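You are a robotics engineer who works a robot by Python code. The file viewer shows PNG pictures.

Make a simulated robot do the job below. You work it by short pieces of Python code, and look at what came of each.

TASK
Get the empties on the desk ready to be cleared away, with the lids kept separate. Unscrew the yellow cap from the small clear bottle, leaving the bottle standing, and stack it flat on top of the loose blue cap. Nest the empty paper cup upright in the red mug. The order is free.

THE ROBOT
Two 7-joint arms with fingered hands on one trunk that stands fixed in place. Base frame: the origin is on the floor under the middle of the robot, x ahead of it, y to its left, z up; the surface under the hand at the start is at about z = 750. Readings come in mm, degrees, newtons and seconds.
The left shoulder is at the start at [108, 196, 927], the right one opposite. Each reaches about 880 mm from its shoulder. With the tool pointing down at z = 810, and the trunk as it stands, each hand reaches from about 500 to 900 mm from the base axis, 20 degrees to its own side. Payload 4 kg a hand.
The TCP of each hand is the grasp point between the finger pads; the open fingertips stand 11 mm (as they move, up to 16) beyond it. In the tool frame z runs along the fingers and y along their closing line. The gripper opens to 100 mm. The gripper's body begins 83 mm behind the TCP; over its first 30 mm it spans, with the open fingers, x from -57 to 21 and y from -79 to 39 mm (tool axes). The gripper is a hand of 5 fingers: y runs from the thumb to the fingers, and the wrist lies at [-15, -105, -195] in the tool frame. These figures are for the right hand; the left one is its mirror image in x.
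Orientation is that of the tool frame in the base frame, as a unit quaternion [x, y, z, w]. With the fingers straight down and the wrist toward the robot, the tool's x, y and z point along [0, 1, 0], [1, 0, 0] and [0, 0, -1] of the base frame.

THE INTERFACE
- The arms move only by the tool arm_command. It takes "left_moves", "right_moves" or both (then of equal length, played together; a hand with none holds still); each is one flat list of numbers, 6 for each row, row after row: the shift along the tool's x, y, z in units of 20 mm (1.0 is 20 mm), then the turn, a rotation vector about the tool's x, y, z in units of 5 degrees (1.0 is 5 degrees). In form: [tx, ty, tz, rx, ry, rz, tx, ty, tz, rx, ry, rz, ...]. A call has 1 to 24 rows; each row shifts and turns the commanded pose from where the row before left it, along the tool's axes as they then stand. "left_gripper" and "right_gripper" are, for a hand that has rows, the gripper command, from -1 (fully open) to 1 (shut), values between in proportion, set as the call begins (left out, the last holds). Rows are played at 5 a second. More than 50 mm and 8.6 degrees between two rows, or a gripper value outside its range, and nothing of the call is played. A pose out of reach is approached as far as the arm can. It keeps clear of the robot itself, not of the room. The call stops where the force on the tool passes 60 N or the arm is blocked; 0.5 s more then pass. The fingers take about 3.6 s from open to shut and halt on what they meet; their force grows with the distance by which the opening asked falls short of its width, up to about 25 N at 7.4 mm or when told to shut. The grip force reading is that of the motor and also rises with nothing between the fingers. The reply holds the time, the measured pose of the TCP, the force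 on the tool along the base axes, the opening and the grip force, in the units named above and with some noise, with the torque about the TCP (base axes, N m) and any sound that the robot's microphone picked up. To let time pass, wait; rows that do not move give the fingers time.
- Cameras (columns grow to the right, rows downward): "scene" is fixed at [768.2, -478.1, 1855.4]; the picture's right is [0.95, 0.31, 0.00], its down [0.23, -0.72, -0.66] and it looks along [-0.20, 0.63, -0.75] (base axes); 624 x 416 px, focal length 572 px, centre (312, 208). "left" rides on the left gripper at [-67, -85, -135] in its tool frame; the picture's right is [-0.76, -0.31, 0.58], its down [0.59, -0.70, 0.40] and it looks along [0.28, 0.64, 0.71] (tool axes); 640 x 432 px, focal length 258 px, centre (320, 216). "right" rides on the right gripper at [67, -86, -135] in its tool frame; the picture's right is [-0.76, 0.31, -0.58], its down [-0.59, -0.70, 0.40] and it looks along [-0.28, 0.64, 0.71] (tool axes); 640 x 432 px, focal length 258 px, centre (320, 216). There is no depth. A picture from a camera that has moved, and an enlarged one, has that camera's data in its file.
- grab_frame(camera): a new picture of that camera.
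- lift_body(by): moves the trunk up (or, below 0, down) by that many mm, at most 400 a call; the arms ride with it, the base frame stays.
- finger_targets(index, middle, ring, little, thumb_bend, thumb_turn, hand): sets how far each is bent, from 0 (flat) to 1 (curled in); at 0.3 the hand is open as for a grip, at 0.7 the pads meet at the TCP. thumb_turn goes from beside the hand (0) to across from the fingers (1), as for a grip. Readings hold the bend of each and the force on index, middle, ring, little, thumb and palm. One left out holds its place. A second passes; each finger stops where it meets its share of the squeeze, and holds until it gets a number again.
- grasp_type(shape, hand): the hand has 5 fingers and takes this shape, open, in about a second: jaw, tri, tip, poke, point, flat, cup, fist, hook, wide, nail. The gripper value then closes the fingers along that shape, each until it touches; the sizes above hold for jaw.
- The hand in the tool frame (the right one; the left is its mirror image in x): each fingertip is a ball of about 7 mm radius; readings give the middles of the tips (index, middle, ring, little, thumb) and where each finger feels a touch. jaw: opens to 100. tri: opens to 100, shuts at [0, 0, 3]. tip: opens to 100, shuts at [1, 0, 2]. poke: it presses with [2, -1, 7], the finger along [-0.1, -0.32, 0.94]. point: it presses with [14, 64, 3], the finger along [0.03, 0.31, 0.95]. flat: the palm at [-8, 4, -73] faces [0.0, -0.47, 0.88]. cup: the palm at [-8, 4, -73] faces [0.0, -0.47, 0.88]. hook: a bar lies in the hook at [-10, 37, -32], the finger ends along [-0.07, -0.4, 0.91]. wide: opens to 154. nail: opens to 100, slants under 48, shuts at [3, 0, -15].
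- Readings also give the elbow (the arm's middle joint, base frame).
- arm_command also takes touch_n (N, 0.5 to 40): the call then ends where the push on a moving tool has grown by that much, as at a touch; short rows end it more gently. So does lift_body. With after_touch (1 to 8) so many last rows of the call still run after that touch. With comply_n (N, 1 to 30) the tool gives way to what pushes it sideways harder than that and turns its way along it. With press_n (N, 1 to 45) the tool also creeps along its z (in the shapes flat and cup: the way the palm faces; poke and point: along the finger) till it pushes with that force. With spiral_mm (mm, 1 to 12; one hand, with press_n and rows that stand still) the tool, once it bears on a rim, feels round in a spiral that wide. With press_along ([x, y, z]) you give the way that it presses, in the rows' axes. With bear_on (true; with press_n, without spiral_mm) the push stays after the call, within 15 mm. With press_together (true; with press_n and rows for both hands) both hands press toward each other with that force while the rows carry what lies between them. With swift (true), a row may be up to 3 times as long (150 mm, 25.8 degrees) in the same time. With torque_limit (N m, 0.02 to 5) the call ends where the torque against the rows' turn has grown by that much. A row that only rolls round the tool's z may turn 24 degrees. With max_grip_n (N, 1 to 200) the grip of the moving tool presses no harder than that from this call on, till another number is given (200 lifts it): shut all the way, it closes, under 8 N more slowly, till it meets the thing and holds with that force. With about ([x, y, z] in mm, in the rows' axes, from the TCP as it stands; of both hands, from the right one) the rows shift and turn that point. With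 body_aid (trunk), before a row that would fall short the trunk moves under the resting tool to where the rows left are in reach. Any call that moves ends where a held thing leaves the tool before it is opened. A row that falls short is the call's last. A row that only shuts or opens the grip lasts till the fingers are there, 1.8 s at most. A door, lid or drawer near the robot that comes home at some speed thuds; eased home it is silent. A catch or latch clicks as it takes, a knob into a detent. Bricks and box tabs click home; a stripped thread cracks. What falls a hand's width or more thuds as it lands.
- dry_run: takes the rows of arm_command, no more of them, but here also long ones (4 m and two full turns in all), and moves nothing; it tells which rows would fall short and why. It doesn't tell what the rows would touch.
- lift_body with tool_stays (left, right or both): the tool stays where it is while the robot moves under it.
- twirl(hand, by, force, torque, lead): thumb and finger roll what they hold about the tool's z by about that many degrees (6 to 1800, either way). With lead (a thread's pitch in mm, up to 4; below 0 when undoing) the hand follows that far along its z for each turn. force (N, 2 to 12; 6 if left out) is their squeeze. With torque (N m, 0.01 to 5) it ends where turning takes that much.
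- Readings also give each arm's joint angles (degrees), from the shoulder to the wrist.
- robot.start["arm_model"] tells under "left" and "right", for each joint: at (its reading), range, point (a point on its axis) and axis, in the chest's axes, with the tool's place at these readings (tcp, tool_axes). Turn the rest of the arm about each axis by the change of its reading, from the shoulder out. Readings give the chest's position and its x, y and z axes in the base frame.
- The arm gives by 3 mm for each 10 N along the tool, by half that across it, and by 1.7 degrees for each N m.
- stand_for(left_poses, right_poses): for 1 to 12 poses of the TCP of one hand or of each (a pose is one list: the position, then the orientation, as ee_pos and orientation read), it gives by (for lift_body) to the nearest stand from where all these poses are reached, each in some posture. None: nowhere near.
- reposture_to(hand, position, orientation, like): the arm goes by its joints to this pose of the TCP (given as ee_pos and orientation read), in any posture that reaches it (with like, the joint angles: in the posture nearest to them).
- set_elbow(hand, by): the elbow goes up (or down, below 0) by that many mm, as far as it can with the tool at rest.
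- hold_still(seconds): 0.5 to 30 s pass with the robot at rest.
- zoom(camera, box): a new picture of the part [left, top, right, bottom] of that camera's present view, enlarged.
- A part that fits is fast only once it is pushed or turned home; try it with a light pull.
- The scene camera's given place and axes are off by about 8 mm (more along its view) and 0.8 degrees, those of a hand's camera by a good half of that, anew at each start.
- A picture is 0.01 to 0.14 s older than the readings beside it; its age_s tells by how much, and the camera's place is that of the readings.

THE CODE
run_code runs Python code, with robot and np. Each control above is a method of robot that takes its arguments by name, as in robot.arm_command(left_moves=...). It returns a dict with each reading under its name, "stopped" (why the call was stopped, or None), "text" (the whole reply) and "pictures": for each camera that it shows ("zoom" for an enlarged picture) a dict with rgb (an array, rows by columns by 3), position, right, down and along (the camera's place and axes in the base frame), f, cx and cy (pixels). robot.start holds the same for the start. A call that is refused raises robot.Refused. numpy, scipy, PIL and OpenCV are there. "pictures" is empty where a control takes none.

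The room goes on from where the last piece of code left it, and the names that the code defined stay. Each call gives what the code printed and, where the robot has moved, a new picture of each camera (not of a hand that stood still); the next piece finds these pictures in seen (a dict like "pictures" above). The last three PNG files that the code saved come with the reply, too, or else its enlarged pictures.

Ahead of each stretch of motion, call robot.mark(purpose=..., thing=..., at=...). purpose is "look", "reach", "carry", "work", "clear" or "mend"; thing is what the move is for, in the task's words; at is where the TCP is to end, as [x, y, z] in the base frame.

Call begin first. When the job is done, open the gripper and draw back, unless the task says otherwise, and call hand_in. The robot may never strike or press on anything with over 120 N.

Request:
begin()

```text
The code runs in /workdir/runs/start0.
time_s: 0.0
left_ee_pos: [443.6, 443.3, 1150.0]
left_orientation: [0.708, 0.707, 0.0, 0.0]
left_contact_force: [-0.1, 0.4, -0.1]
left_wrist_torque: [-0.01, 0.01, 0.0]
left_grip_width: 99.6
left_finger_force: 0.1
left_shape: jaw
left_bend: [0.3, 0.3, 0.3, 0.3, 0.3, 0.98]
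left_finger forces: [0.0, 0.1, 0.0, 0.1, 0.0, 0.0]
left_fingertips: [[-6.2, 55.0, -0.7], [11.2, 56.7, 3.6], [27.2, 58.2, -0.5], [43.1, 52.8, -21.4], [0.0, -57.9, 3.4]]
left_joint angles: [165.1, 67.0, -85.0, 80.1, 94.3, -115.2, 14.4]
left_elbow: [193.5, 501.1, 1063.9]
right_ee_pos: [624.7, 3.5, 1118.7]
right_orientation: [0.707, 0.707, -0.001, 0.0]
right_contact_force: [0.2, -0.2, 0.2]
right_wrist_torque: [0.02, 0.0, 0.04]
right_grip_width: 100.0
right_finger_force: 0.1
right_shape: jaw
right_bend: [0.3, 0.3, 0.3, 0.3, 0.3, 0.98]
right_finger forces: [0.1, 0.1, 0.1, 0.1, 0.0, 0.0]
right_fingertips: [[6.2, 55.2, 0.3], [-10.5, 57.3, 3.8], [-27.7, 57.2, -0.3], [-42.3, 53.0, -21.8], [0.0, -58.0, 3.2]]
right_joint angles: [131.6, 5.3, -51.6, 62.8, 59.2, -115.2, 46.1]
right_elbow: [417.1, -202.0, 1085.5]
trunk travel left (down, up): [-129.0, 618.0]
chest position: [90.4, 0.4, 932.7]
chest axes: [[0.9546, -0.0003, -0.2979], [0.0003, 1.0, -0.0002], [0.2979, 0.0001, 0.9546]]
at 0 s; pictures: scene, right, left
```

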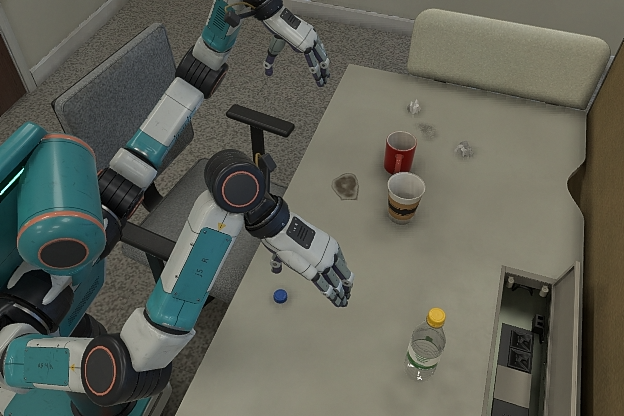

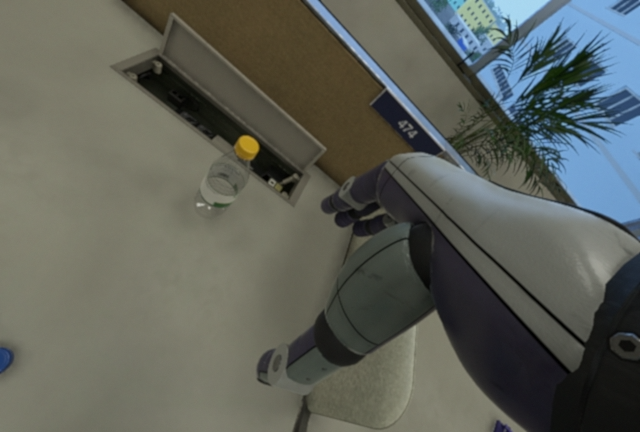

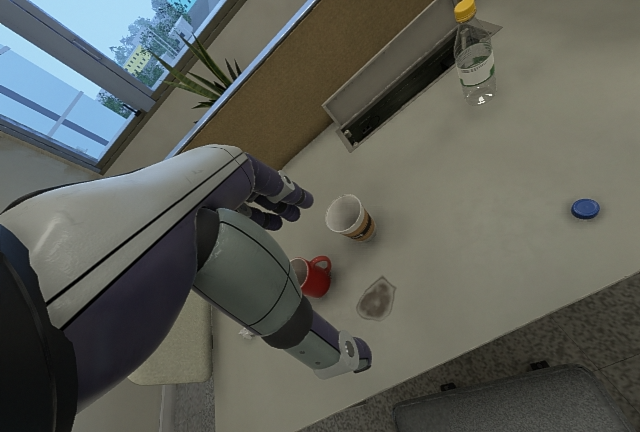

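```python
import json
from PIL import Image
print(robot.start.keys())
print(json.dumps(robot.start["arm_model"],default=str))
for k,p in robot.start["pictures"].items():
    print(k,{a:(b if a!='rgb' else b.shape) for a,b in p.items()})
def save(p,name):
    Image.fromarray(np.asarray(p['rgb']).astype(np.uint8)).save(name)
Z={}
def zoom(cam,box,name):
    r=robot.zoom(camera=cam,box=box)
    p=r['pictures']['zoom']; Z[name]=p; save(p,name+'.png')
    print(name,{a:(b if a!='rgb' else b.shape) for a,b in p.items()})
    return p
zoom('scene',[375,295,480,395],'s_bottle');zoom('scene',[350,120,455,230],'s_cups');zoom('scene',[228,262,332,331],'s_blue');
```

```text
dict_keys(['stopped', 'text', 'time_s', 'left_ee_pos', 'left_orientation', 'left_contact_force', 'left_wrist_torque', 'left_grip_width', 'left_finger_force', 'left_shape', 'left_bend', 'left_finger forces', 'left_fingertips', 'left_joint angles', 'left_elbow', 'right_ee_pos', 'right_orientation', 'right_contact_force', 'right_wrist_torque', 'right_grip_width', 'right_finger_force', 'right_shape', 'right_bend', 'right_finger forces', 'right_fingertips', 'right_joint angles', 'right_elbow', 'trunk travel left (down, up)', 'chest position', 'chest axes', 'pictures', 'arm_model'])
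{"left": {"at": [165.1, 67.0, -84.97, 80.08, 94.26, -115.17, 14.36], "range": [[-66.0, 170.0], [-23.0, 147.0], [-147.0, 147.0], [2.0, 144.0], [-164.0, 164.0], [-115.0, 115.0], [-172.0, 172.0]], "point": [[19.5, 125.1, 0.2], [19.5, 196.0, 0.2], [29.8, 290.8, 39.1], [58.4, 500.1, 157.5], [77.5, 506.9, 261.4], [113.1, 458.4, 468.3], [157.8, 458.4, 436.2]], "axis": [[0.0, -1.0, -0.0002], [-0.9665, -0.0001, 0.2567], [-0.1002, -0.9204, -0.3778], [0.9835, -0.0342, -0.1777], [-0.1657, 0.2249, -0.9602], [-0.1457, -0.9685, -0.2018], [-0.8123, 0.0007, 0.5832]], "slides": [false, false, false, false, false, false, false], "tcp": [271.6, 443.3, 313.5], "tool_axes": [[0.0011, 1.0, 0.0003], [0.9546, -0.0011, 0.2977], [0.2977, 0.0, -0.9546]]}, "right": {"at": [131.61, 5.26, -51.63, 62.85, 59.21, -115.17, 46.15], "range": [[-66.0, 170.0], [-23.0, 147.0], [-147.0, 147.0], [2.0, 144.0], [-164.0, 164.0], [-115.0, 115.0], [-172.0, 172.0]], "point": [[19.5, -125.4, 0.2], [19.5, -196.3, 0.2], [96.1, -205.8, 68.3], [264.0, -204.1, 242.8], [291.1, -151.2, 330.4], [295.5, -10.6, 493.6], [340.2, -10.6, 461.5]], "axis": [[0.0, -1.0, -0.0002], [0.6645, 0.0001, -0.7473], [0.7442, -0.0917, 0.6617], [-0.5634, -0.6183, 0.548], [0.0203, 0.6527, 0.7573], [0.4211, -0.6926, 0.5856], [0.8121, 0.0003, -0.5835]], "slides": [false, false, false, false, false, false, false], "tcp": [453.9, 4.4, 338.7], "tool_axes": [[-0.0004, 1.0, 0.0], [0.9548, 0.0004, 0.2974], [0.2974, 0.0001, -0.9548]]}}
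scene {'position': array([ 768.2, -478.1, 1855.4]), 'right': array([0.9521, 0.3058, 0.    ]), 'down': array([ 0.2303, -0.717 , -0.6579]), 'along': array([-0.2012,  0.6264, -0.7531]), 'f': 571.5, 'cx': 312.0, 'cy': 208.0, 'age_s': 0.052, 'rgb': (416, 624, 3)}
right {'position': array([ 539.7,   71.5, 1253.8]), 'right': array([ 0.3066, -0.7571,  0.5769]), 'down': array([-0.7025, -0.589 , -0.3994]), 'along': array([ 0.6422, -0.2829, -0.7125]), 'f': 257.6, 'cx': 320.0, 'cy': 216.0, 'age_s': 0.041, 'rgb': (432, 640, 3)}
left {'position': array([ 357.4,  376.5, 1284.6]), 'right': array([-0.3087, -0.7563, -0.5767]), 'down': array([-0.702 ,  0.5903, -0.3983]), 'along': array([ 0.6417,  0.2819, -0.7133]), 'f': 257.6, 'cx': 320.0, 'cy': 216.0, 'age_s': 0.038, 'rgb': (432, 640, 3)}
s_bottle {'position': array([ 768.2, -478.1, 1855.4]), 'right': array([0.9521, 0.3058, 0.    ]), 'down': array([ 0.2303, -0.717 , -0.6579]), 'along': array([-0.2012,  0.6264, -0.7531]), 'f': 2377.3, 'cx': -168.5, 'cy': -361.9, 'age_s': 0.052, 'rgb': (416, 624, 3)}
s_cups {'position': array([ 768.2, -478.1, 1855.4]), 'right': array([0.9521, 0.3058, 0.    ]), 'down': array([ 0.2303, -0.717 , -0.6579]), 'along': array([-0.2012,  0.6264, -0.7531]), 'f': 2161.2, 'cx': -30.3, 'cy': 332.8, 'age_s': 0.052, 'rgb': (416, 624, 3)}
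s_blue {'position': array([ 768.2, -478.1, 1855.4]), 'right': array([0.9521, 0.3058, 0.    ]), 'down': array([ 0.2303, -0.717 , -0.6579]), 'along': array([-0.2012,  0.6264, -0.7531]), 'f': 3428.9, 'cx': 504.0, 'cy': -323.0, 'age_s': 0.052, 'rgb': (416, 624, 3)}
at 0 s; pictures: s_bottle.png, s_cups.png, s_blue.png
```

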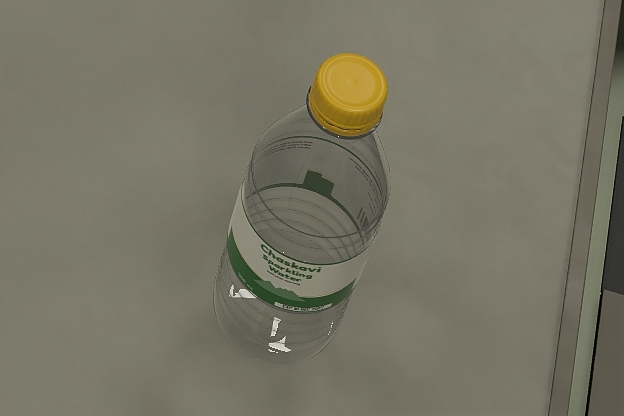

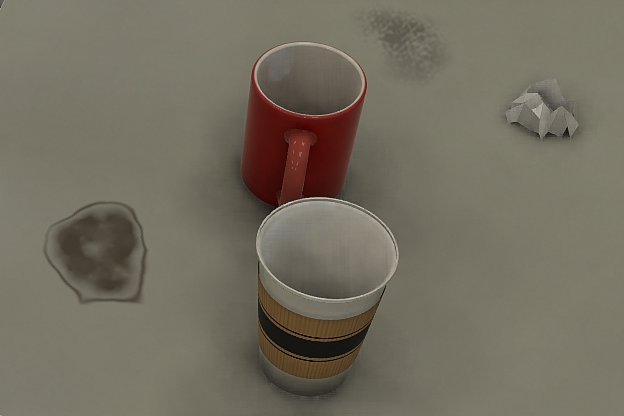

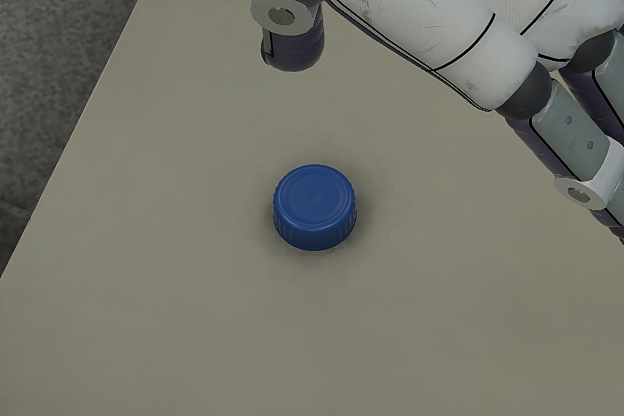

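```python
zoom('left',[420,0,530,112],'l_bottle');zoom('left',[280,185,390,305],'l_cups');zoom('left',[531,173,638,245],'l_blue');
```

```text
l_bottle {'position': array([ 357.4,  376.5, 1284.6]), 'right': array([-0.3087, -0.7563, -0.5767]), 'down': array([-0.702 ,  0.5903, -0.3983]), 'along': array([ 0.6417,  0.2819, -0.7133]), 'f': 993.6, 'cx': -277.9, 'cy': 833.1, 'age_s': 0.038, 'rgb': (432, 640, 3)}
l_cups {'position': array([ 357.4,  376.5, 1284.6]), 'right': array([-0.3087, -0.7563, -0.5767]), 'down': array([-0.702 ,  0.5903, -0.3983]), 'along': array([ 0.6417,  0.2819, -0.7133]), 'f': 927.3, 'cx': 266.0, 'cy': 111.6, 'age_s': 0.038, 'rgb': (432, 640, 3)}
l_blue {'position': array([ 357.4,  376.5, 1284.6]), 'right': array([-0.3087, -0.7563, -0.5767]), 'down': array([-0.702 ,  0.5903, -0.3983]), 'along': array([ 0.6417,  0.2819, -0.7133]), 'f': 1540.7, 'cx': -1262.1, 'cy': 257.9, 'age_s': 0.038, 'rgb': (432, 640, 3)}
at 0 s; pictures: l_bottle.png, l_cups.png, l_blue.png
```

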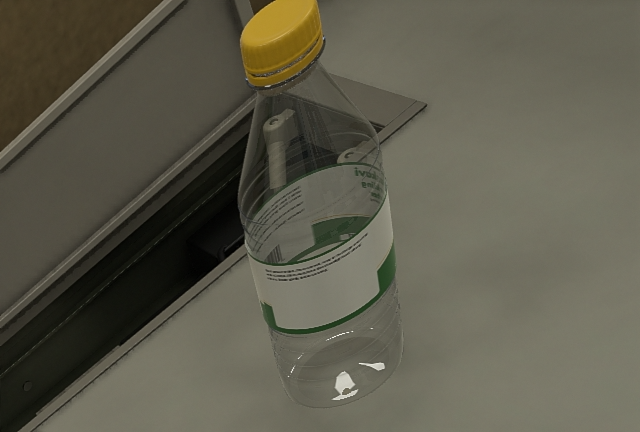

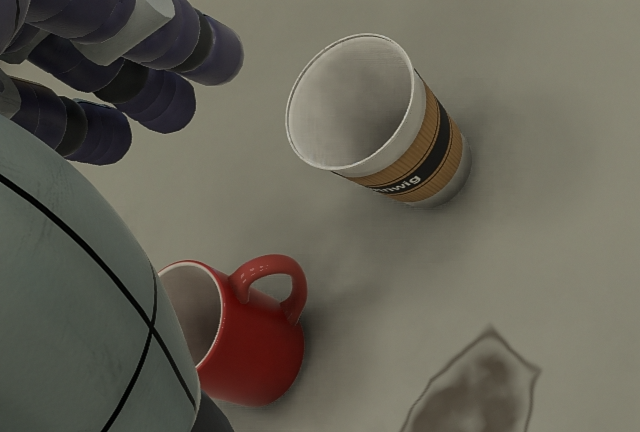

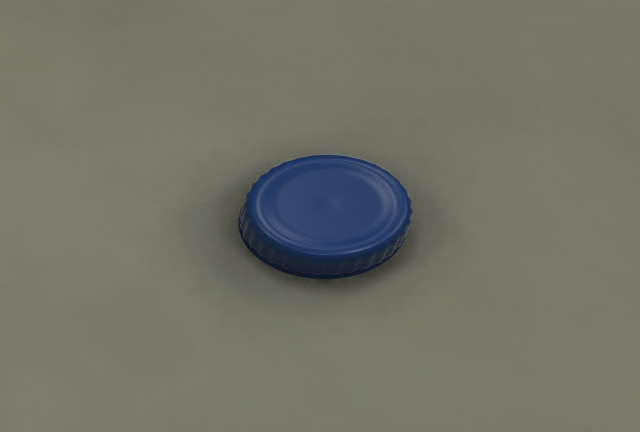

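```python
zoom('right',[170,125,285,225],'r_bottle');zoom('right',[0,324,107,396],'r_blue');
```

```text
r_bottle {'position': array([ 539.7,   71.5, 1253.8]), 'right': array([ 0.3066, -0.7571,  0.5769]), 'down': array([-0.7025, -0.589 , -0.3994]), 'along': array([ 0.6422, -0.2829, -0.7125]), 'f': 1112.8, 'cx': 719.6, 'cy': 393.1, 'age_s': 0.041, 'rgb': (432, 640, 3)}
r_blue {'position': array([ 539.7,   71.5, 1253.8]), 'right': array([ 0.3066, -0.7571,  0.5769]), 'down': array([-0.7025, -0.589 , -0.3994]), 'along': array([ 0.6422, -0.2829, -0.7125]), 'f': 1540.7, 'cx': 1914.0, 'cy': -645.3, 'age_s': 0.041, 'rgb': (432, 640, 3)}
at 0 s; pictures: r_bottle.png, r_blue.png
```

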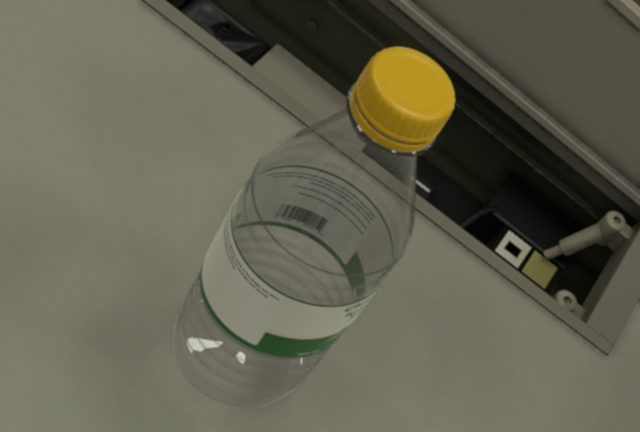

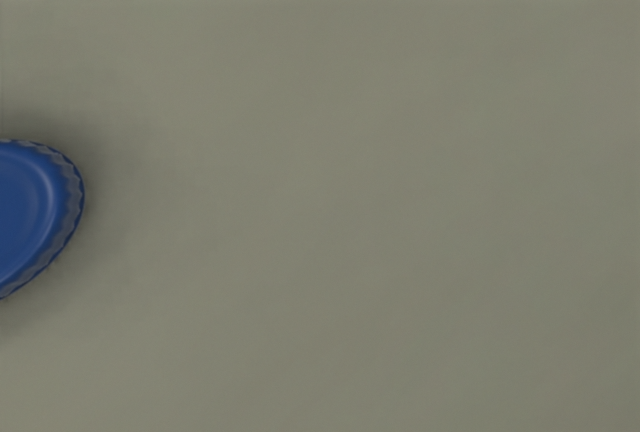

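```python
from scipy.spatial.transform import Rotation as Rot
from scipy.optimize import least_squares
np.set_printoptions(precision=2,suppress=True,linewidth=150)
def ray(p,u,v):
    d=np.array(p['along'])+np.array(p['right'])*(u-p['cx'])/p['f']+np.array(p['down'])*(v-p['cy'])/p['f']
    return np.array(p['position'],float),d/np.linalg.norm(d)
def atz(p,u,v,z):
    o,d=ray(p,u,v); return o+d*(z-o[2])/d[2]
def proj(p,X):
    d=np.asarray(X,float)-p['position']; w=d@p['along']
    return np.stack([p['cx']+p['f']*(d@p['right'])/w,p['cy']+p['f']*(d@p['down'])/w],-1)
def tri(obs):
    A=np.zeros((3,3));b=np.zeros(3);rs=[]
    for p,u,v in obs:
        o,d=ray(p,u,v);M=np.eye(3)-np.outer(d,d);A+=M;b+=M@o;rs.append((M,o))
    X=np.linalg.solve(A,b);return X,[round(np.linalg.norm(M@(X-o)),1) for M,o in rs]
print('ycap top',tri([(Z['s_bottle'],353,81),(Z['r_bottle'],413,81)]))
print('ycap mid',tri([(Z['s_bottle'],349,94),(Z['r_bottle'],403,97),(Z['l_bottle'],282,38)]))
print('blue',tri([(Z['s_blue'],315,196),(Z['l_blue'],329,205)]))
print('cup rim',tri([(Z['s_cups'],327,249),(Z['l_cups'],351,102)]))
print('stain tip',tri([(Z['s_cups'],142,302),(Z['l_cups'],492,328)]),tri([(Z['s_cups'],80,301),(Z['l_cups'],541,371)]))
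print('bottle bottom',tri([(Z['s_bottle'],277,312),(Z['r_bottle'],240,347),(Z['l_bottle'],343,366)]))
S0=robot.start['pictures']
print('box corner',tri([(S0['scene'],502,265),(S0['right'],110,66),(S0['left'],351,152)]))
```

```text
ycap top (array([822.95, 100.63, 962.23]), [np.float64(7.1), np.float64(7.1)])
ycap mid (array([822.04,  98.42, 957.12]), [np.float64(8.0), np.float64(7.6), np.float64(2.4)])
blue (array([492.43, 165.56, 764.12]), [np.float64(4.9), np.float64(4.9)])
cup rim (array([697.87, 488.08, 862.32]), [np.float64(3.5), np.float64(3.5)])
stain tip (array([580.  , 505.67, 753.09]), [np.float64(4.1), np.float64(4.1)]) (array([540.76, 491.12, 756.64]), [np.float64(5.1), np.float64(5.1)])
bottle bottom (array([822.69,  97.4 , 750.96]), [np.float64(10.5), np.float64(10.6), np.float64(3.2)])
box corner (array([953.49, 411.72, 760.01]), [np.float64(8.9), np.float64(9.7), np.float64(1.7)])
at 0 s; pictures: none, as the robot has not moved
```

```python
zoom('scene',[262,240,366,310],'s_rhand');zoom('scene',[245,22,349,92],'s_lhand');zoom('scene',[485,250,589,320],'s_box');
```

```text
s_rhand {'position': array([ 768.2, -478.1, 1855.4]), 'right': array([0.95, 0.31, 0.  ]), 'down': array([ 0.23, -0.72, -0.66]), 'along': array([-0.2 ,  0.63, -0.75]), 'f': 3396.2, 'cx': 300.1, 'cy': -190.2, 'age_s': 0.052, 'rgb': (416, 624, 3)}
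s_lhand {'position': array([ 768.2, -478.1, 1855.4]), 'right': array([0.95, 0.31, 0.  ]), 'down': array([ 0.23, -0.72, -0.66]), 'along': array([-0.2 ,  0.63, -0.75]), 'f': 3396.2, 'cx': 401.1, 'cy': 1105.4, 'age_s': 0.052, 'rgb': (416, 624, 3)}
s_box {'position': array([ 768.2, -478.1, 1855.4]), 'right': array([0.95, 0.31, 0.  ]), 'down': array([ 0.23, -0.72, -0.66]), 'along': array([-0.2 ,  0.63, -0.75]), 'f': 3396.2, 'cx': -1025.1, 'cy': -249.6, 'age_s': 0.052, 'rgb': (416, 624, 3)}
at 0 s; pictures: s_rhand.png, s_lhand.png, s_box.png
```

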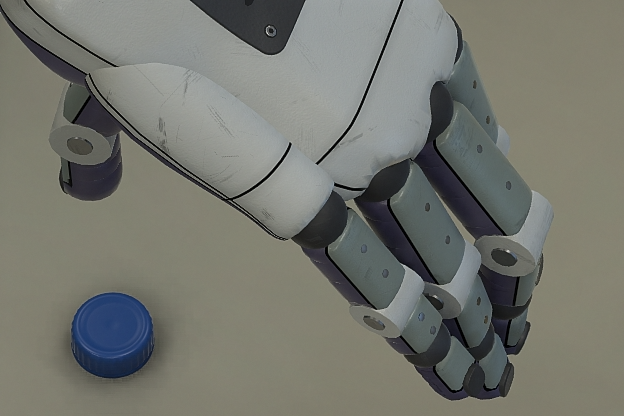

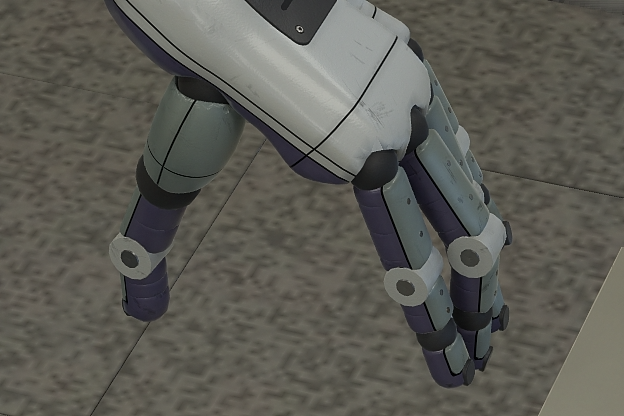

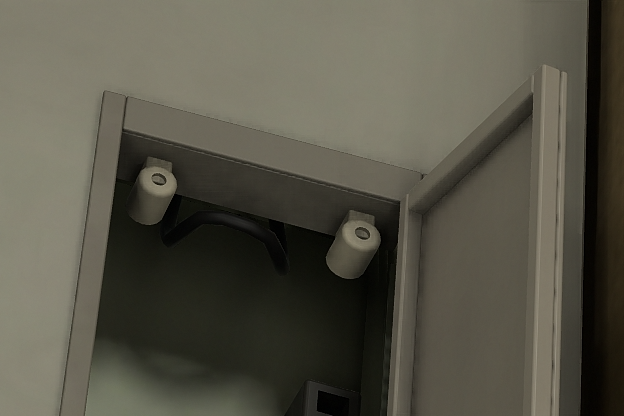

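```python
zoom('left',[300,90,407,162],'l_box');zoom('right',[90,5,210,86],'r_box');zoom('right',[250,138,357,210],'r_box2');
```

```text
l_box {'position': array([ 357.4,  376.5, 1284.6]), 'right': array([-0.31, -0.76, -0.58]), 'down': array([-0.7 ,  0.59, -0.4 ]), 'along': array([ 0.64,  0.28, -0.71]), 'f': 1540.7, 'cx': 119.6, 'cy': 754.3, 'age_s': 0.038, 'rgb': (432, 640, 3)}
r_box {'position': array([ 539.7,   71.5, 1253.8]), 'right': array([ 0.31, -0.76,  0.58]), 'down': array([-0.7 , -0.59, -0.4 ]), 'along': array([ 0.64, -0.28, -0.71]), 'f': 1373.8, 'cx': 1226.7, 'cy': 1125.3, 'age_s': 0.041, 'rgb': (432, 640, 3)}
r_box2 {'position': array([ 539.7,   71.5, 1253.8]), 'right': array([ 0.31, -0.76,  0.58]), 'down': array([-0.7 , -0.59, -0.4 ]), 'along': array([ 0.64, -0.28, -0.71]), 'f': 1540.7, 'cx': 418.7, 'cy': 467.2, 'age_s': 0.041, 'rgb': (432, 640, 3)}
at 0 s; pictures: l_box.png, r_box.png, r_box2.png
```

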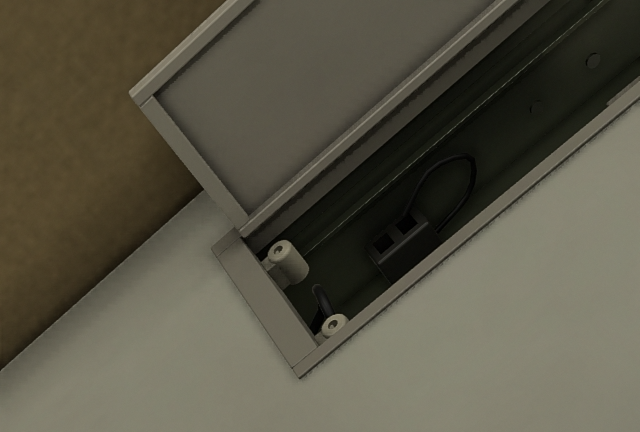

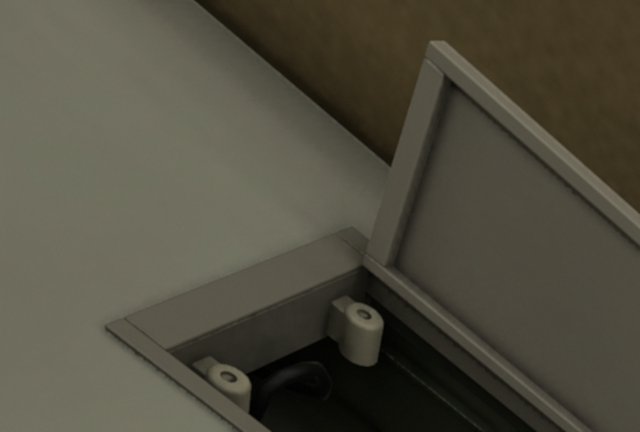

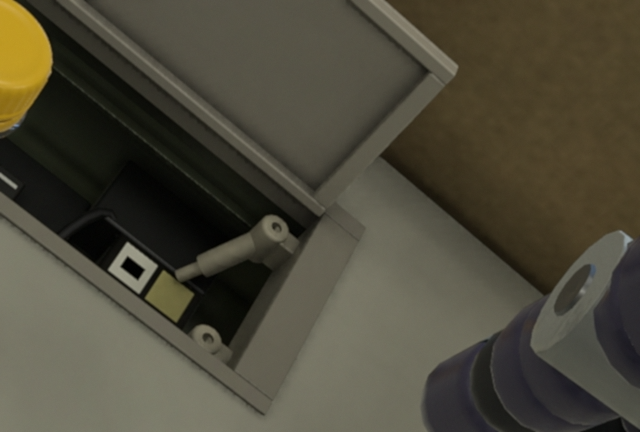

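```python
zoom('scene',[350,120,454,189],'s_mug');zoom('scene',[353,163,457,232],'s_cup');zoom('left',[298,182,405,254],'l_cup');
```

```text
s_mug {'position': array([ 768.2, -478.1, 1855.4]), 'right': array([0.95, 0.31, 0.  ]), 'down': array([ 0.23, -0.72, -0.66]), 'along': array([-0.2 ,  0.63, -0.75]), 'f': 3428.9, 'cx': -228.0, 'cy': 529.0, 'age_s': 0.052, 'rgb': (416, 624, 3)}
s_cup {'position': array([ 768.2, -478.1, 1855.4]), 'right': array([0.95, 0.31, 0.  ]), 'down': array([ 0.23, -0.72, -0.66]), 'along': array([-0.2 ,  0.63, -0.75]), 'f': 3428.9, 'cx': -246.0, 'cy': 271.0, 'age_s': 0.052, 'rgb': (416, 624, 3)}
l_cup {'position': array([ 357.4,  376.5, 1284.6]), 'right': array([-0.31, -0.76, -0.58]), 'down': array([-0.7 ,  0.59, -0.4 ]), 'along': array([ 0.64,  0.28, -0.71]), 'f': 1540.7, 'cx': 131.6, 'cy': 204.0, 'age_s': 0.038, 'rgb': (432, 640, 3)}
at 0 s; pictures: s_mug.png, s_cup.png, l_cup.png
```

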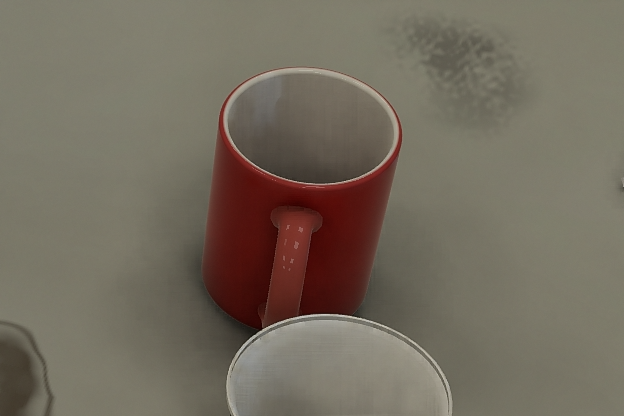

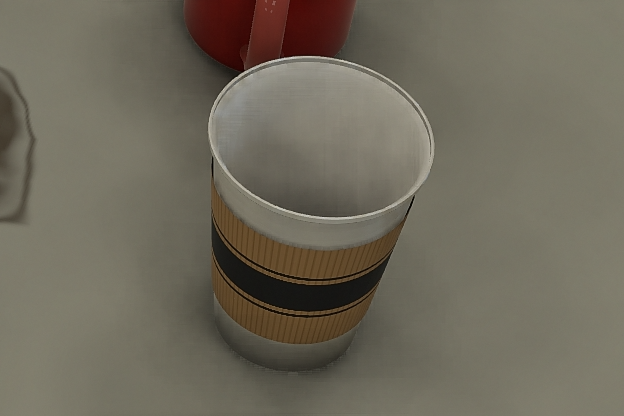

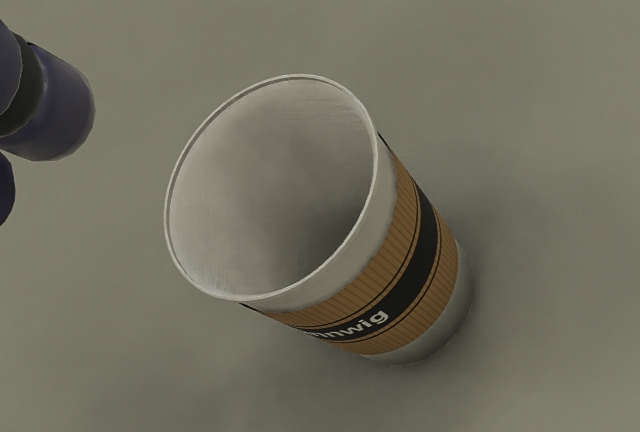

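```python
st=robot.start
def pose(r,h): return np.array(r[h+'_ee_pos'],float),Rot.from_quat(r[h+'_orientation']).as_matrix()
def tips(r,h):
    p,R=pose(r,h); return p+np.array(r[h+'_fingertips'])@R.T
CE={'s':np.zeros(6),'l':np.zeros(6),'r':np.zeros(6)}
def corr(p,e):
    M=np.stack([p['right'],p['down'],p['along']],1)
    M2=M@Rot.from_rotvec(np.radians(e[3:])).as_matrix()
    q=dict(p);q['position']=np.array(p['position'])+M@e[:3];q['right'],q['down'],q['along']=M2.T
    return q
def C(name,ce=None): return corr(Z[name],(ce or CE)[name[0]])
PT={ # name: obs
 'boxA':[('s_box',104,91),('l_box',300,377),('r_box',106,327)],
 'pin1':[('s_box',159,179),('l_box',333,324),('r_box',228,377)],
 'pin2':[('s_box',362,233),('l_box',278,249),('r_box',364,314)],
 'boxB':[('l_box',211,248),('r_box',353,227)],
 'lid':[('s_box',543,65),('l_box',129,93),('r_box',431,42)],
 'boxC':[('l_bottle',427,104),('r_box2',265,413)],
 'pin3':[('l_bottle',277,119),('r_box2',276,227)],
 'pin4':[('l_bottle',350,155),('r_box2',207,338)],
 'st1':[('s_cups',142,302),('l_cups',492,328)],
 'st2':[('s_cups',80,301),('l_cups',541,371)],
 'blue':[('s_blue',315,196),('l_blue',329,205)],
 'ycap':[('s_bottle',353,81),('r_bottle',413,81)],
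}
del PT['lid']
tl,tr=tips(st,'left'),tips(st,'right')
KN=[('s_lhand',148,300,tl[4]),('s_lhand',450,368,tl[0]),('s_rhand',92,174,tr[4])]
for n,u,v,X in KN: print(n,(u,v),proj(Z[n],X))
CIR={'cuprim':dict(x0=[698,488,862,44],obs=[('s_cup',[(208,130),(310,56),(435,147),(334,222),(240,192),(235,81),(400,89),(411,195)]),('l_cup',[(164,218),(298,74),(378,158),(242,302),(200,130),(352,93),(340,253),(183,276)])]),
 'mugrim':dict(x0=[660,630,845,40],obs=[('s_mug',[(222,118),(303,68),(399,133),(316,186),(250,166),(250,80),(370,88),(377,168)]),('l_cups',[(188,261),(213,271),(223,300),(216,340),(198,365),(162,270)])])}
ZP={'st1':(750,3),'st2':(750,3),'boxA':(752,3),'boxB':(752,3),'boxC':(752,3)}
def bundle(verbose=True):
    global CE,PX,CX
    pn=list(PT);cn=list(CIR)
    x0=np.concatenate([CE['s'],CE['l'],CE['r']]+[tri([(C(n),u,v) for n,u,v in PT[k]])[0] for k in pn]+[CIR[k]['x0'] for k in cn]+[[750.]])
    def unpack(x):
        ce={'s':x[:6],'l':x[6:12],'r':x[12:18]}
        P={k:x[18+3*i:21+3*i] for i,k in enumerate(pn)};o=18+3*len(pn)
        Cc={k:x[o+4*i:o+4*i+4] for i,k in enumerate(cn)}
        return ce,P,Cc,x[-1]
    def res(x,show=False):
        ce,P,Cc,zt=unpack(x);r=[]
        cams={}
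        def G(n):
            if n not in cams: cams[n]=C(n,ce)
            return cams[n]
        r+=list(ce['s']/[5,5,8,.5,.5,.5])+list(ce['l']/[3,3,4,.3,.3,.3])+list(ce['r']/[3,3,4,.3,.3,.3])
        for k in pn:
            for n,u,v in PT[k]:
                p=G(n);e=(proj(p,P[k])-[u,v]);s=np.hypot(1.2,p['f']*(0.0012 if n[0]!='s' else 0));r+=list(e/s)
                if show: print('  ',k,n,e)
        for n,u,v,X in KN:
            e=proj(G(n),X)-[u,v];r+=list(e/5)
            if show: print('  kn',n,e)
        for k in cn:
            c=Cc[k]
            for n,pts in CIR[k]['obs']:
                e=[np.linalg.norm(atz(G(n),u,v,c[2])[:2]-c[:2])-c[3] for u,v in pts]
                r+=list(np.array(e)/(0.8*max(1,np.sqrt(len(pts)/8))))
                if show: print('  ',k,n,np.round(np.std(e),2),np.round(np.mean(e),2))
        for k,(z,s) in ZP.items(): r.append((P[k][2]-(z-750+zt))/1.0)
        r.append((zt-750)/4)
        return np.array(r)
    sol=least_squares(res,x0,loss='soft_l1')
    CE,PX,CX,zt=unpack(sol.x)
    sd=np.sqrt(np.diag(np.linalg.inv(sol.jac.T@sol.jac)));_,Ps,Cs,zs=unpack(sd)
    if verbose: res(sol.x,True)
    print('cost',sol.cost,'table',zt,zs);print(CE)
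    for k in PX: print(k,PX[k],Ps[k])
    for k in CX: print(k,CX[k],Cs[k])
bundle()
```

```text
s_lhand (148, 300) [165.56 297.86]
s_lhand (450, 368) [468.98 358.79]
s_rhand (92, 174) [131.76 168.6 ]
   boxA s_box [-0.14  0.06]
   boxA l_box [-0.33 -0.46]
   boxA r_box [ 0.02 -0.28]
   pin1 s_box [-0.1  -0.05]
   pin1 l_box [-0.35  0.46]
   pin1 r_box [ 0.54 -0.05]
   pin2 s_box [ 0.06 -0.19]
   pin2 l_box [0.15 0.24]
   pin2 r_box [0.29 0.37]
   boxB l_box [ 0.08 -0.8 ]
   boxB r_box [-0.36 -0.07]
   boxC l_bottle [-0.05  0.01]
   boxC r_box2 [0.03 0.08]
   pin3 l_bottle [-0.44 -0.27]
   pin3 r_box2 [-0.17  0.54]
   pin4 l_bottle [-0.06 -0.04]
   pin4 r_box2 [-0.02  0.08]
   st1 s_cups [-1.12  0.26]
   st1 l_cups [-1.91 -0.83]
   st2 s_cups [0.39 1.02]
   st2 l_cups [-0.19  1.39]
   blue s_blue [-0.14  0.02]
   blue l_blue [-0.21 -0.12]
   ycap s_bottle [-0.13  0.16]
   ycap r_bottle [-0.05 -0.35]
  kn s_lhand [-0.98  1.37]
  kn s_lhand [-0.54 -1.3 ]
  kn s_rhand [1.95 0.57]
   cuprim s_cup 0.62 0.18
   cuprim l_cup 0.37 -0.12
   mugrim s_mug 0.43 0.15
   mugrim l_cups 0.39 -0.2
cost 11.921490340062265 table 751.1359094230329 3.324449969480125
{'s': array([ 4.12, -0.91,  0.64,  0.08,  0.29, -0.76]), 'l': array([ 1.21,  2.35,  0.6 ,  0.02, -0.39, -0.34]), 'r': array([ 1.86, -0.46,  2.2 , -0.29,  0.41,  0.19])}
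boxA [966.05 419.8  752.94] [3.09 3.69 3.38]
pin1 [992.92 391.97 742.58] [3.21 3.68 3.58]
pin2 [1070.58  391.37  743.04] [3.59 3.89 3.71]
boxB [1099.12  419.61  752.97] [4.33 4.11 3.46]
boxC [963.72 -59.69 753.15] [4.36 3.77 3.5 ]
pin3 [1062.59  -23.85  747.79] [6.28 4.02 5.11]
pin4 [989.08 -23.98 739.96] [5.38 3.84 4.98]
st1 [585.86 512.47 750.94] [2.16 3.49 3.41]
st2 [546.5  498.38 751.89] [2.08 3.34 3.49]
blue [499.66 169.94 763.08] [1.96 2.51 3.2 ]
ycap [829.85 100.81 964.89] [2.04 2.42 2.86]
cuprim [704.52 495.89 861.54  45.03] [1.94 3.22 2.84 0.33]
mugrim [657.74 664.77 848.09  38.1 ] [2.15 4.01 3.23 0.37]
at 0 s; pictures: none, as the robot has not moved
```

```python
import cv2
def circ(c,r,z,n=90):
    a=np.linspace(0,2*np.pi,n);return np.stack([c[0]+r*np.cos(a),c[1]+r*np.sin(a),np.full(n,z)],1)
def overlay(name,cs,sc=2,crop=None):
    p=C(name);im=cv2.resize(np.asarray(p['rgb']).astype(np.uint8),None,fx=sc,fy=sc,interpolation=cv2.INTER_CUBIC)
    for c,r,z in cs:
        for u,v in proj(p,circ(c,r,z,60)): cv2.circle(im,(int(round((u+.5)*sc-.5)),int(round((v+.5)*sc-.5))),1,(0,255,255),-1)
    if crop: im=im[crop[1]*sc:crop[3]*sc,crop[0]*sc:crop[2]*sc]
    return im
def side(ims,name):
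    h=max(i.shape[0] for i in ims);Image.fromarray(np.hstack([np.pad(i,((0,h-i.shape[0]),(0,0),(0,0))) for i in ims])).save(name)
B=PX['ycap'];bc=[(B,15,965),(B,16,950),(B,32.5,890),(B,32.5,857),(B,32.5,805),(B,30,752)]
side([overlay('s_bottle',bc,crop=[190,30,410,390]),overlay('r_bottle',bc,crop=[160,30,470,420]),overlay('l_bottle',bc,crop=[220,0,420,420])],'o1.png')
cu=CX['cuprim'];mu=CX['mugrim'];cc=[(cu,45,861.5),(cu,30,751),(mu,40,848),(mu,36,848),(mu,40,751)]
side([overlay('s_cups',cc,crop=[220,20,420,410]),overlay('l_cups',cc,crop=[140,20,490,420])],'o2.png')
bl=PX['blue'];bb=[(bl,16,763),(bl,16,751)]
side([overlay('s_blue',bb,3,crop=[250,140,380,270]),overlay('l_blue',bb,3,crop=[220,130,430,300])],'o3.png')
```

```text
at 0 s; pictures: o1.png, o2.png, o3.png
```

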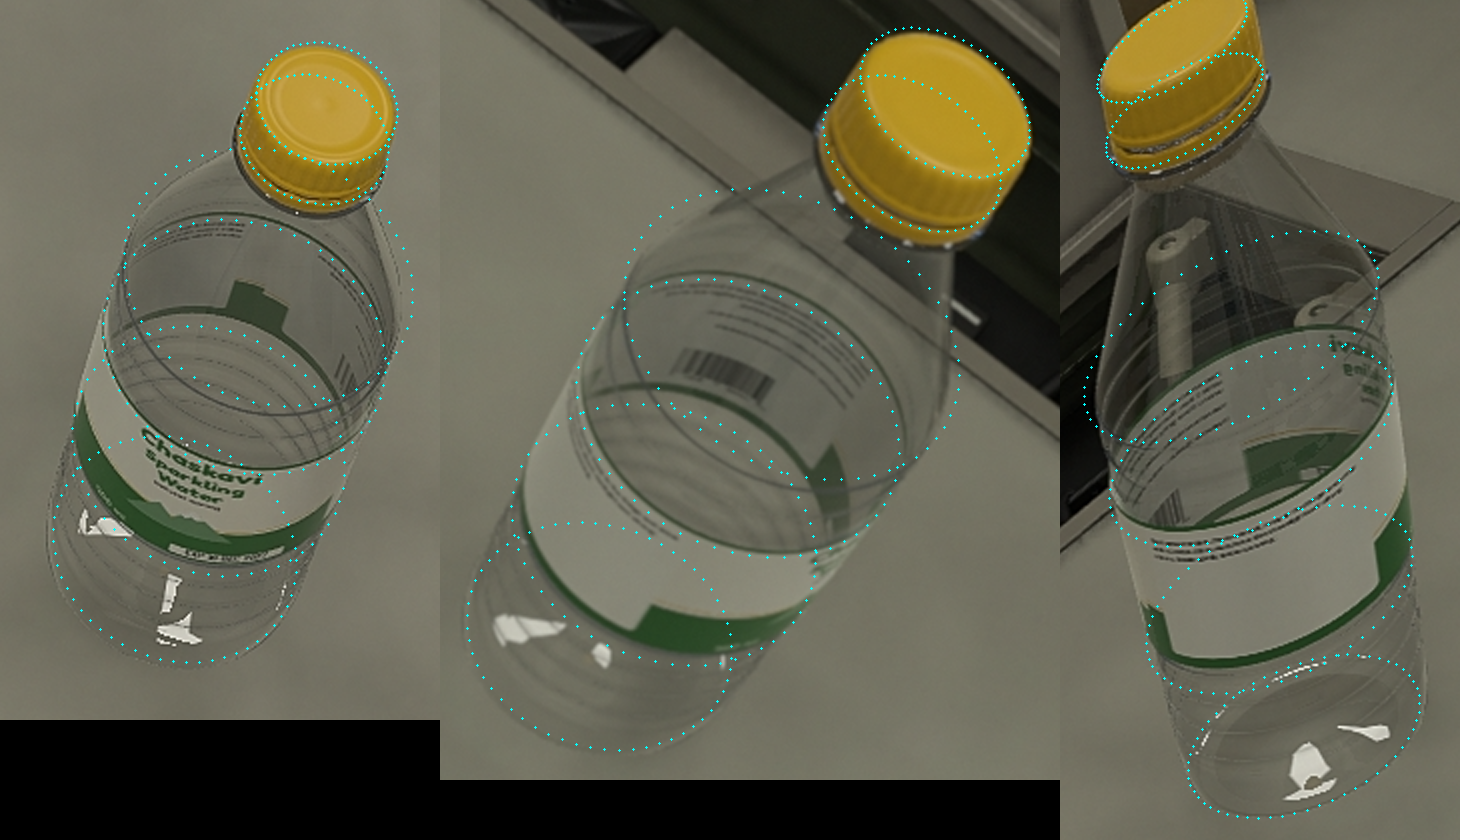

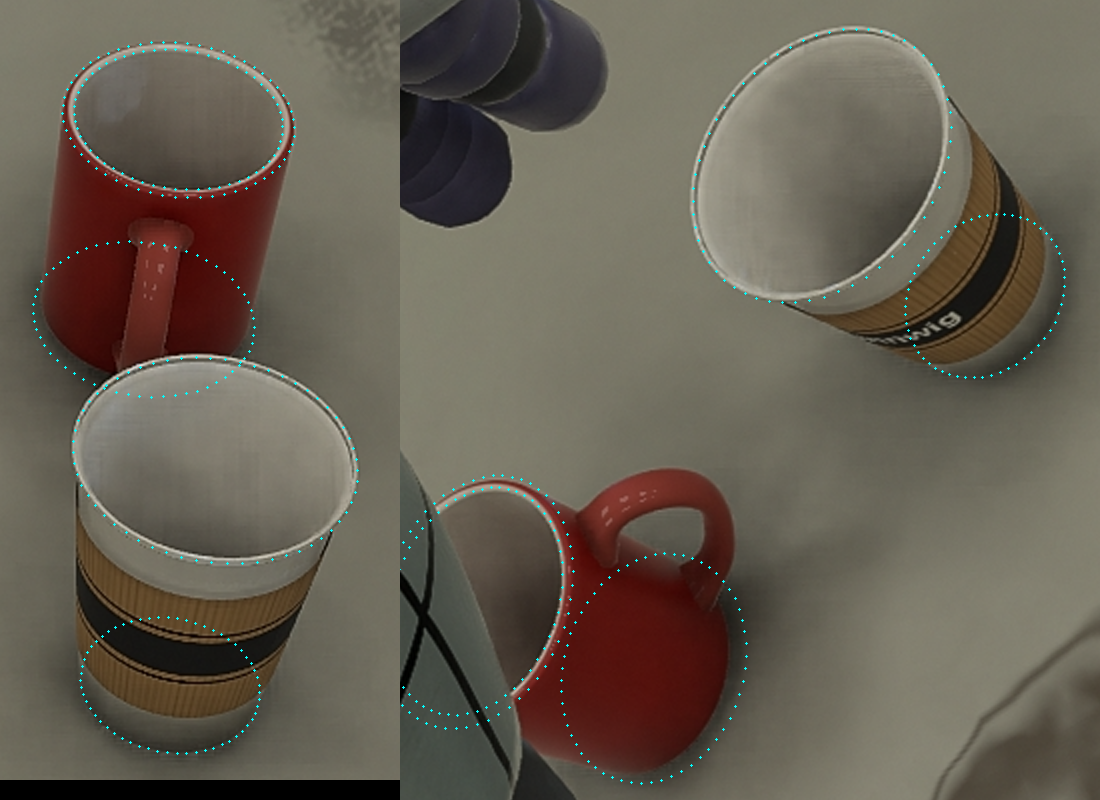

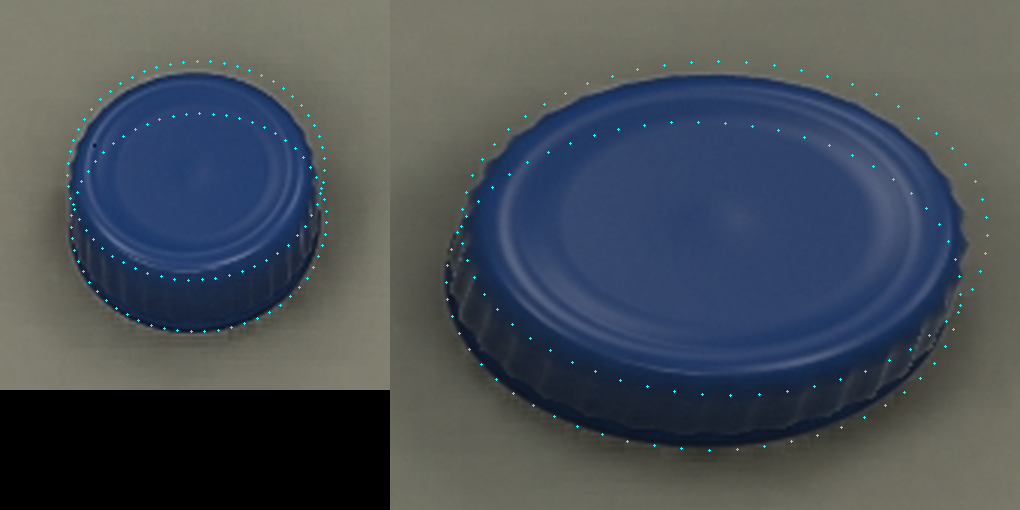

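```python
AM=st['arm_model']
def fk(h,q,chest=None,full=False):
    m=AM[h];R=np.eye(3);t=np.zeros(3);pts=[]
    for i in range(7):
        a=np.array(m['axis'][i]);a=a/np.linalg.norm(a);p=np.array(m['point'][i])
        pts.append(R@p+t)
        Ri=Rot.from_rotvec(a*np.radians(q[i]-m['at'][i])).as_matrix()
        t=t+R@(p-Ri@p);R=R@Ri
    cp,cR=chest or CH
    P=cp+cR@(R@np.array(m['tcp'])+t);RR=cR@R@np.array(m['tool_axes']).T
    if full: return P,RR,np.array([cp+cR@p for p in pts])
    return P,RR
def chest(r): return np.array(r['chest position']),np.array(r['chest axes']).T
CH=chest(st)
for h in('left','right'): print(fk(h,st[h+'_joint angles'],full=True))
R0=np.array([[0,1,0],[1,0,0],[0,0,-1.]]).T
def Rz(a): return Rot.from_euler('z',a,degrees=True).as_matrix()
def Rdown(yaw,tilt=0,roll=0): return Rz(yaw)@Rot.from_euler('y',-tilt,degrees=True).as_matrix()@Rot.from_euler('x',roll,degrees=True).as_matrix()@R0
def P7(p,R): return [float(x) for x in list(p)+list(Rot.from_matrix(R).as_quat())]
def sf(l=None,r=None):
    k={}
    if l:k['left_poses']=[P7(*x) for x in l]
    if r:k['right_poses']=[P7(*x) for x in r]
    try: return robot.stand_for(**k)
    except robot.Refused as e: return {'text':str(e)}
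print(sf(l=[([830,101,955],Rdown(-8))]))
for yaw in(-70,-50,-30,-8,15,35,55): print(yaw,sf(l=[([830,101,955],Rdown(yaw))])['text'])
print('R',sf(r=[([830,101,955],Rdown(22))])['text'])
print('mug',sf(l=[([658,665,960],Rdown(40))])['text'])
```

```text
(array([ 443.12,  443.5 , 1150.76]), array([[ 0.,  1., -0.],
       [ 1., -0., -0.],
       [-0., -0., -1.]]), array([[ 109.11,  125.49,  927.06],
       [ 109.13,  196.39,  927.04],
       [ 130.58,  291.19,  961.09],
       [ 193.23,  500.5 , 1065.54],
       [ 242.46,  507.26, 1159.02],
       [ 338.16,  458.7 , 1345.86],
       [ 371.21,  458.67, 1301.87]]))
(array([ 624.79,    4.06, 1120.81]), array([[ 0.,  1., -0.],
       [ 1., -0.,  0.],
       [ 0., -0., -1.]]), array([[ 109.04, -125.01,  927.11],
       [ 109.02, -195.91,  927.12],
       [ 202.42, -205.49,  969.29],
       [ 414.7 , -204.  , 1085.83],
       [ 466.79, -151.24, 1161.39],
       [ 519.89,  -10.85, 1315.96],
       [ 552.96,  -10.88, 1271.97]]))
{'stopped': None, 'text': 'by: None', 'by': None, 'pictures': {}}
-70 by: None
-50 by: None
-30 by: None
-8 by: None
15 by: None
35 by: None
55 by: None
R by: None
mug by: None
at 0 s; pictures: scene
```

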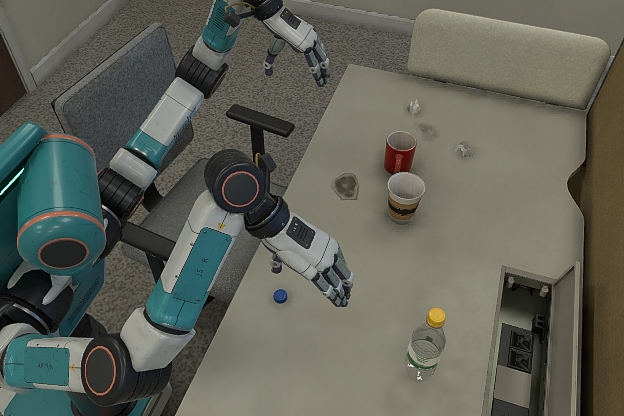

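```python
import time
def ik(h,P,R,q0,chest=None,w=0.002):
    rg=np.array(AM[h]['range']);q0=np.clip(q0,rg[:,0]+.1,rg[:,1]-.1)
    def f(q):
        p,r=fk(h,q,chest);return np.concatenate([p-P,np.degrees(Rot.from_matrix(r.T@R).as_rotvec())*3,w*(q-q0)])
    s=least_squares(f,q0,bounds=(rg[:,0],rg[:,1]),max_nfev=60);return s.x,np.linalg.norm(s.fun[:3]),np.linalg.norm(s.fun[3:6])/3
for e in (2,10,20,30,40,60):
    q=np.array(st['left_joint angles']);q[3]=e;pts=fk('left',q,full=True)[2];print(e,np.linalg.norm(pts[5]-pts[1]))
print(ik('left',np.array([830,101,955]),Rdown(-8),st['left_joint angles']))
t=time.time()
for z in(810,955,1100):
    print(z,[(x,sf(l=[([x,196,z],Rdown(0))])['by']) for x in(700,750,770,790,810,830,850,870)])
print(time.time()-t)
def row(p0,R0_,p1,R1): return list(R0_.T@(np.array(p1)-p0)/20)+list(np.degrees(Rot.from_matrix(R0_.T@R1).as_rotvec())/5)
pl,Rl=pose(st,'left');pr,Rr=pose(st,'right')
print(robot.dry_run(left_moves=row(pl,Rl,[830,101,955],Rdown(-8))))
print(robot.dry_run(left_moves=row(pl,Rl,[658,665,960],Rdown(40))))
```

```text
2 661.0639490610604
10 662.8927834522756
20 660.6448235502304
30 653.3769156718691
40 641.144638575342
60 602.1986255191051
(array([126.96,   3.55, -89.06,  19.28,  89.18, -72.59,   8.61]), np.float64(0.0008517819996284871), np.float64(0.00034209451373194135))
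810 [(700, 0.0), (750, -100.0), (770, -100.0), (790, -100.0), (810, -100.0), (830, -100.0), (850, -100.0), (870, None)]
955 [(700, 0.0), (750, 0.0), (770, 0.0), (790, 0.0), (810, None), (830, None), (850, None), (870, None)]
1100 [(700, 200.0), (750, 200.0), (770, None), (790, None), (810, None), (830, None), (850, None), (870, None)]
3.3029963970184326
{'stopped': None, 'text': 'every row is in reach\nleft fingertips at the last pose, as now bent (base frame): [[882.0, 88.0, 955.0], [887.0, 104.0, 951.0], [890.0, 121.0, 955.0], [887.0, 136.0, 976.0], [771.0, 109.0, 952.0]]', 'every row is in reach': '', 'left fingertips at the last pose, as now bent (base frame)': [[882.0, 88.0, 955.0], [887.0, 104.0, 951.0], [890.0, 121.0, 955.0], [887.0, 136.0, 976.0], [771.0, 109.0, 952.0]], 'pictures': {}}
{'stopped': None, 'text': 'every row is in reach\nleft fingertips at the last pose, as now bent (base frame): [[703.0, 696.0, 960.0], [693.0, 710.0, 956.0], [683.0, 724.0, 960.0], [670.0, 732.0, 981.0], [612.0, 628.0, 957.0]]', 'every row is in reach': '', 'left fingertips at the last pose, as now bent (base frame)': [[703.0, 696.0, 960.0], [693.0, 710.0, 956.0], [683.0, 724.0, 960.0], [670.0, 732.0, 981.0], [612.0, 628.0, 957.0]], 'pictures': {}}
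at 0 s; pictures: scene
```

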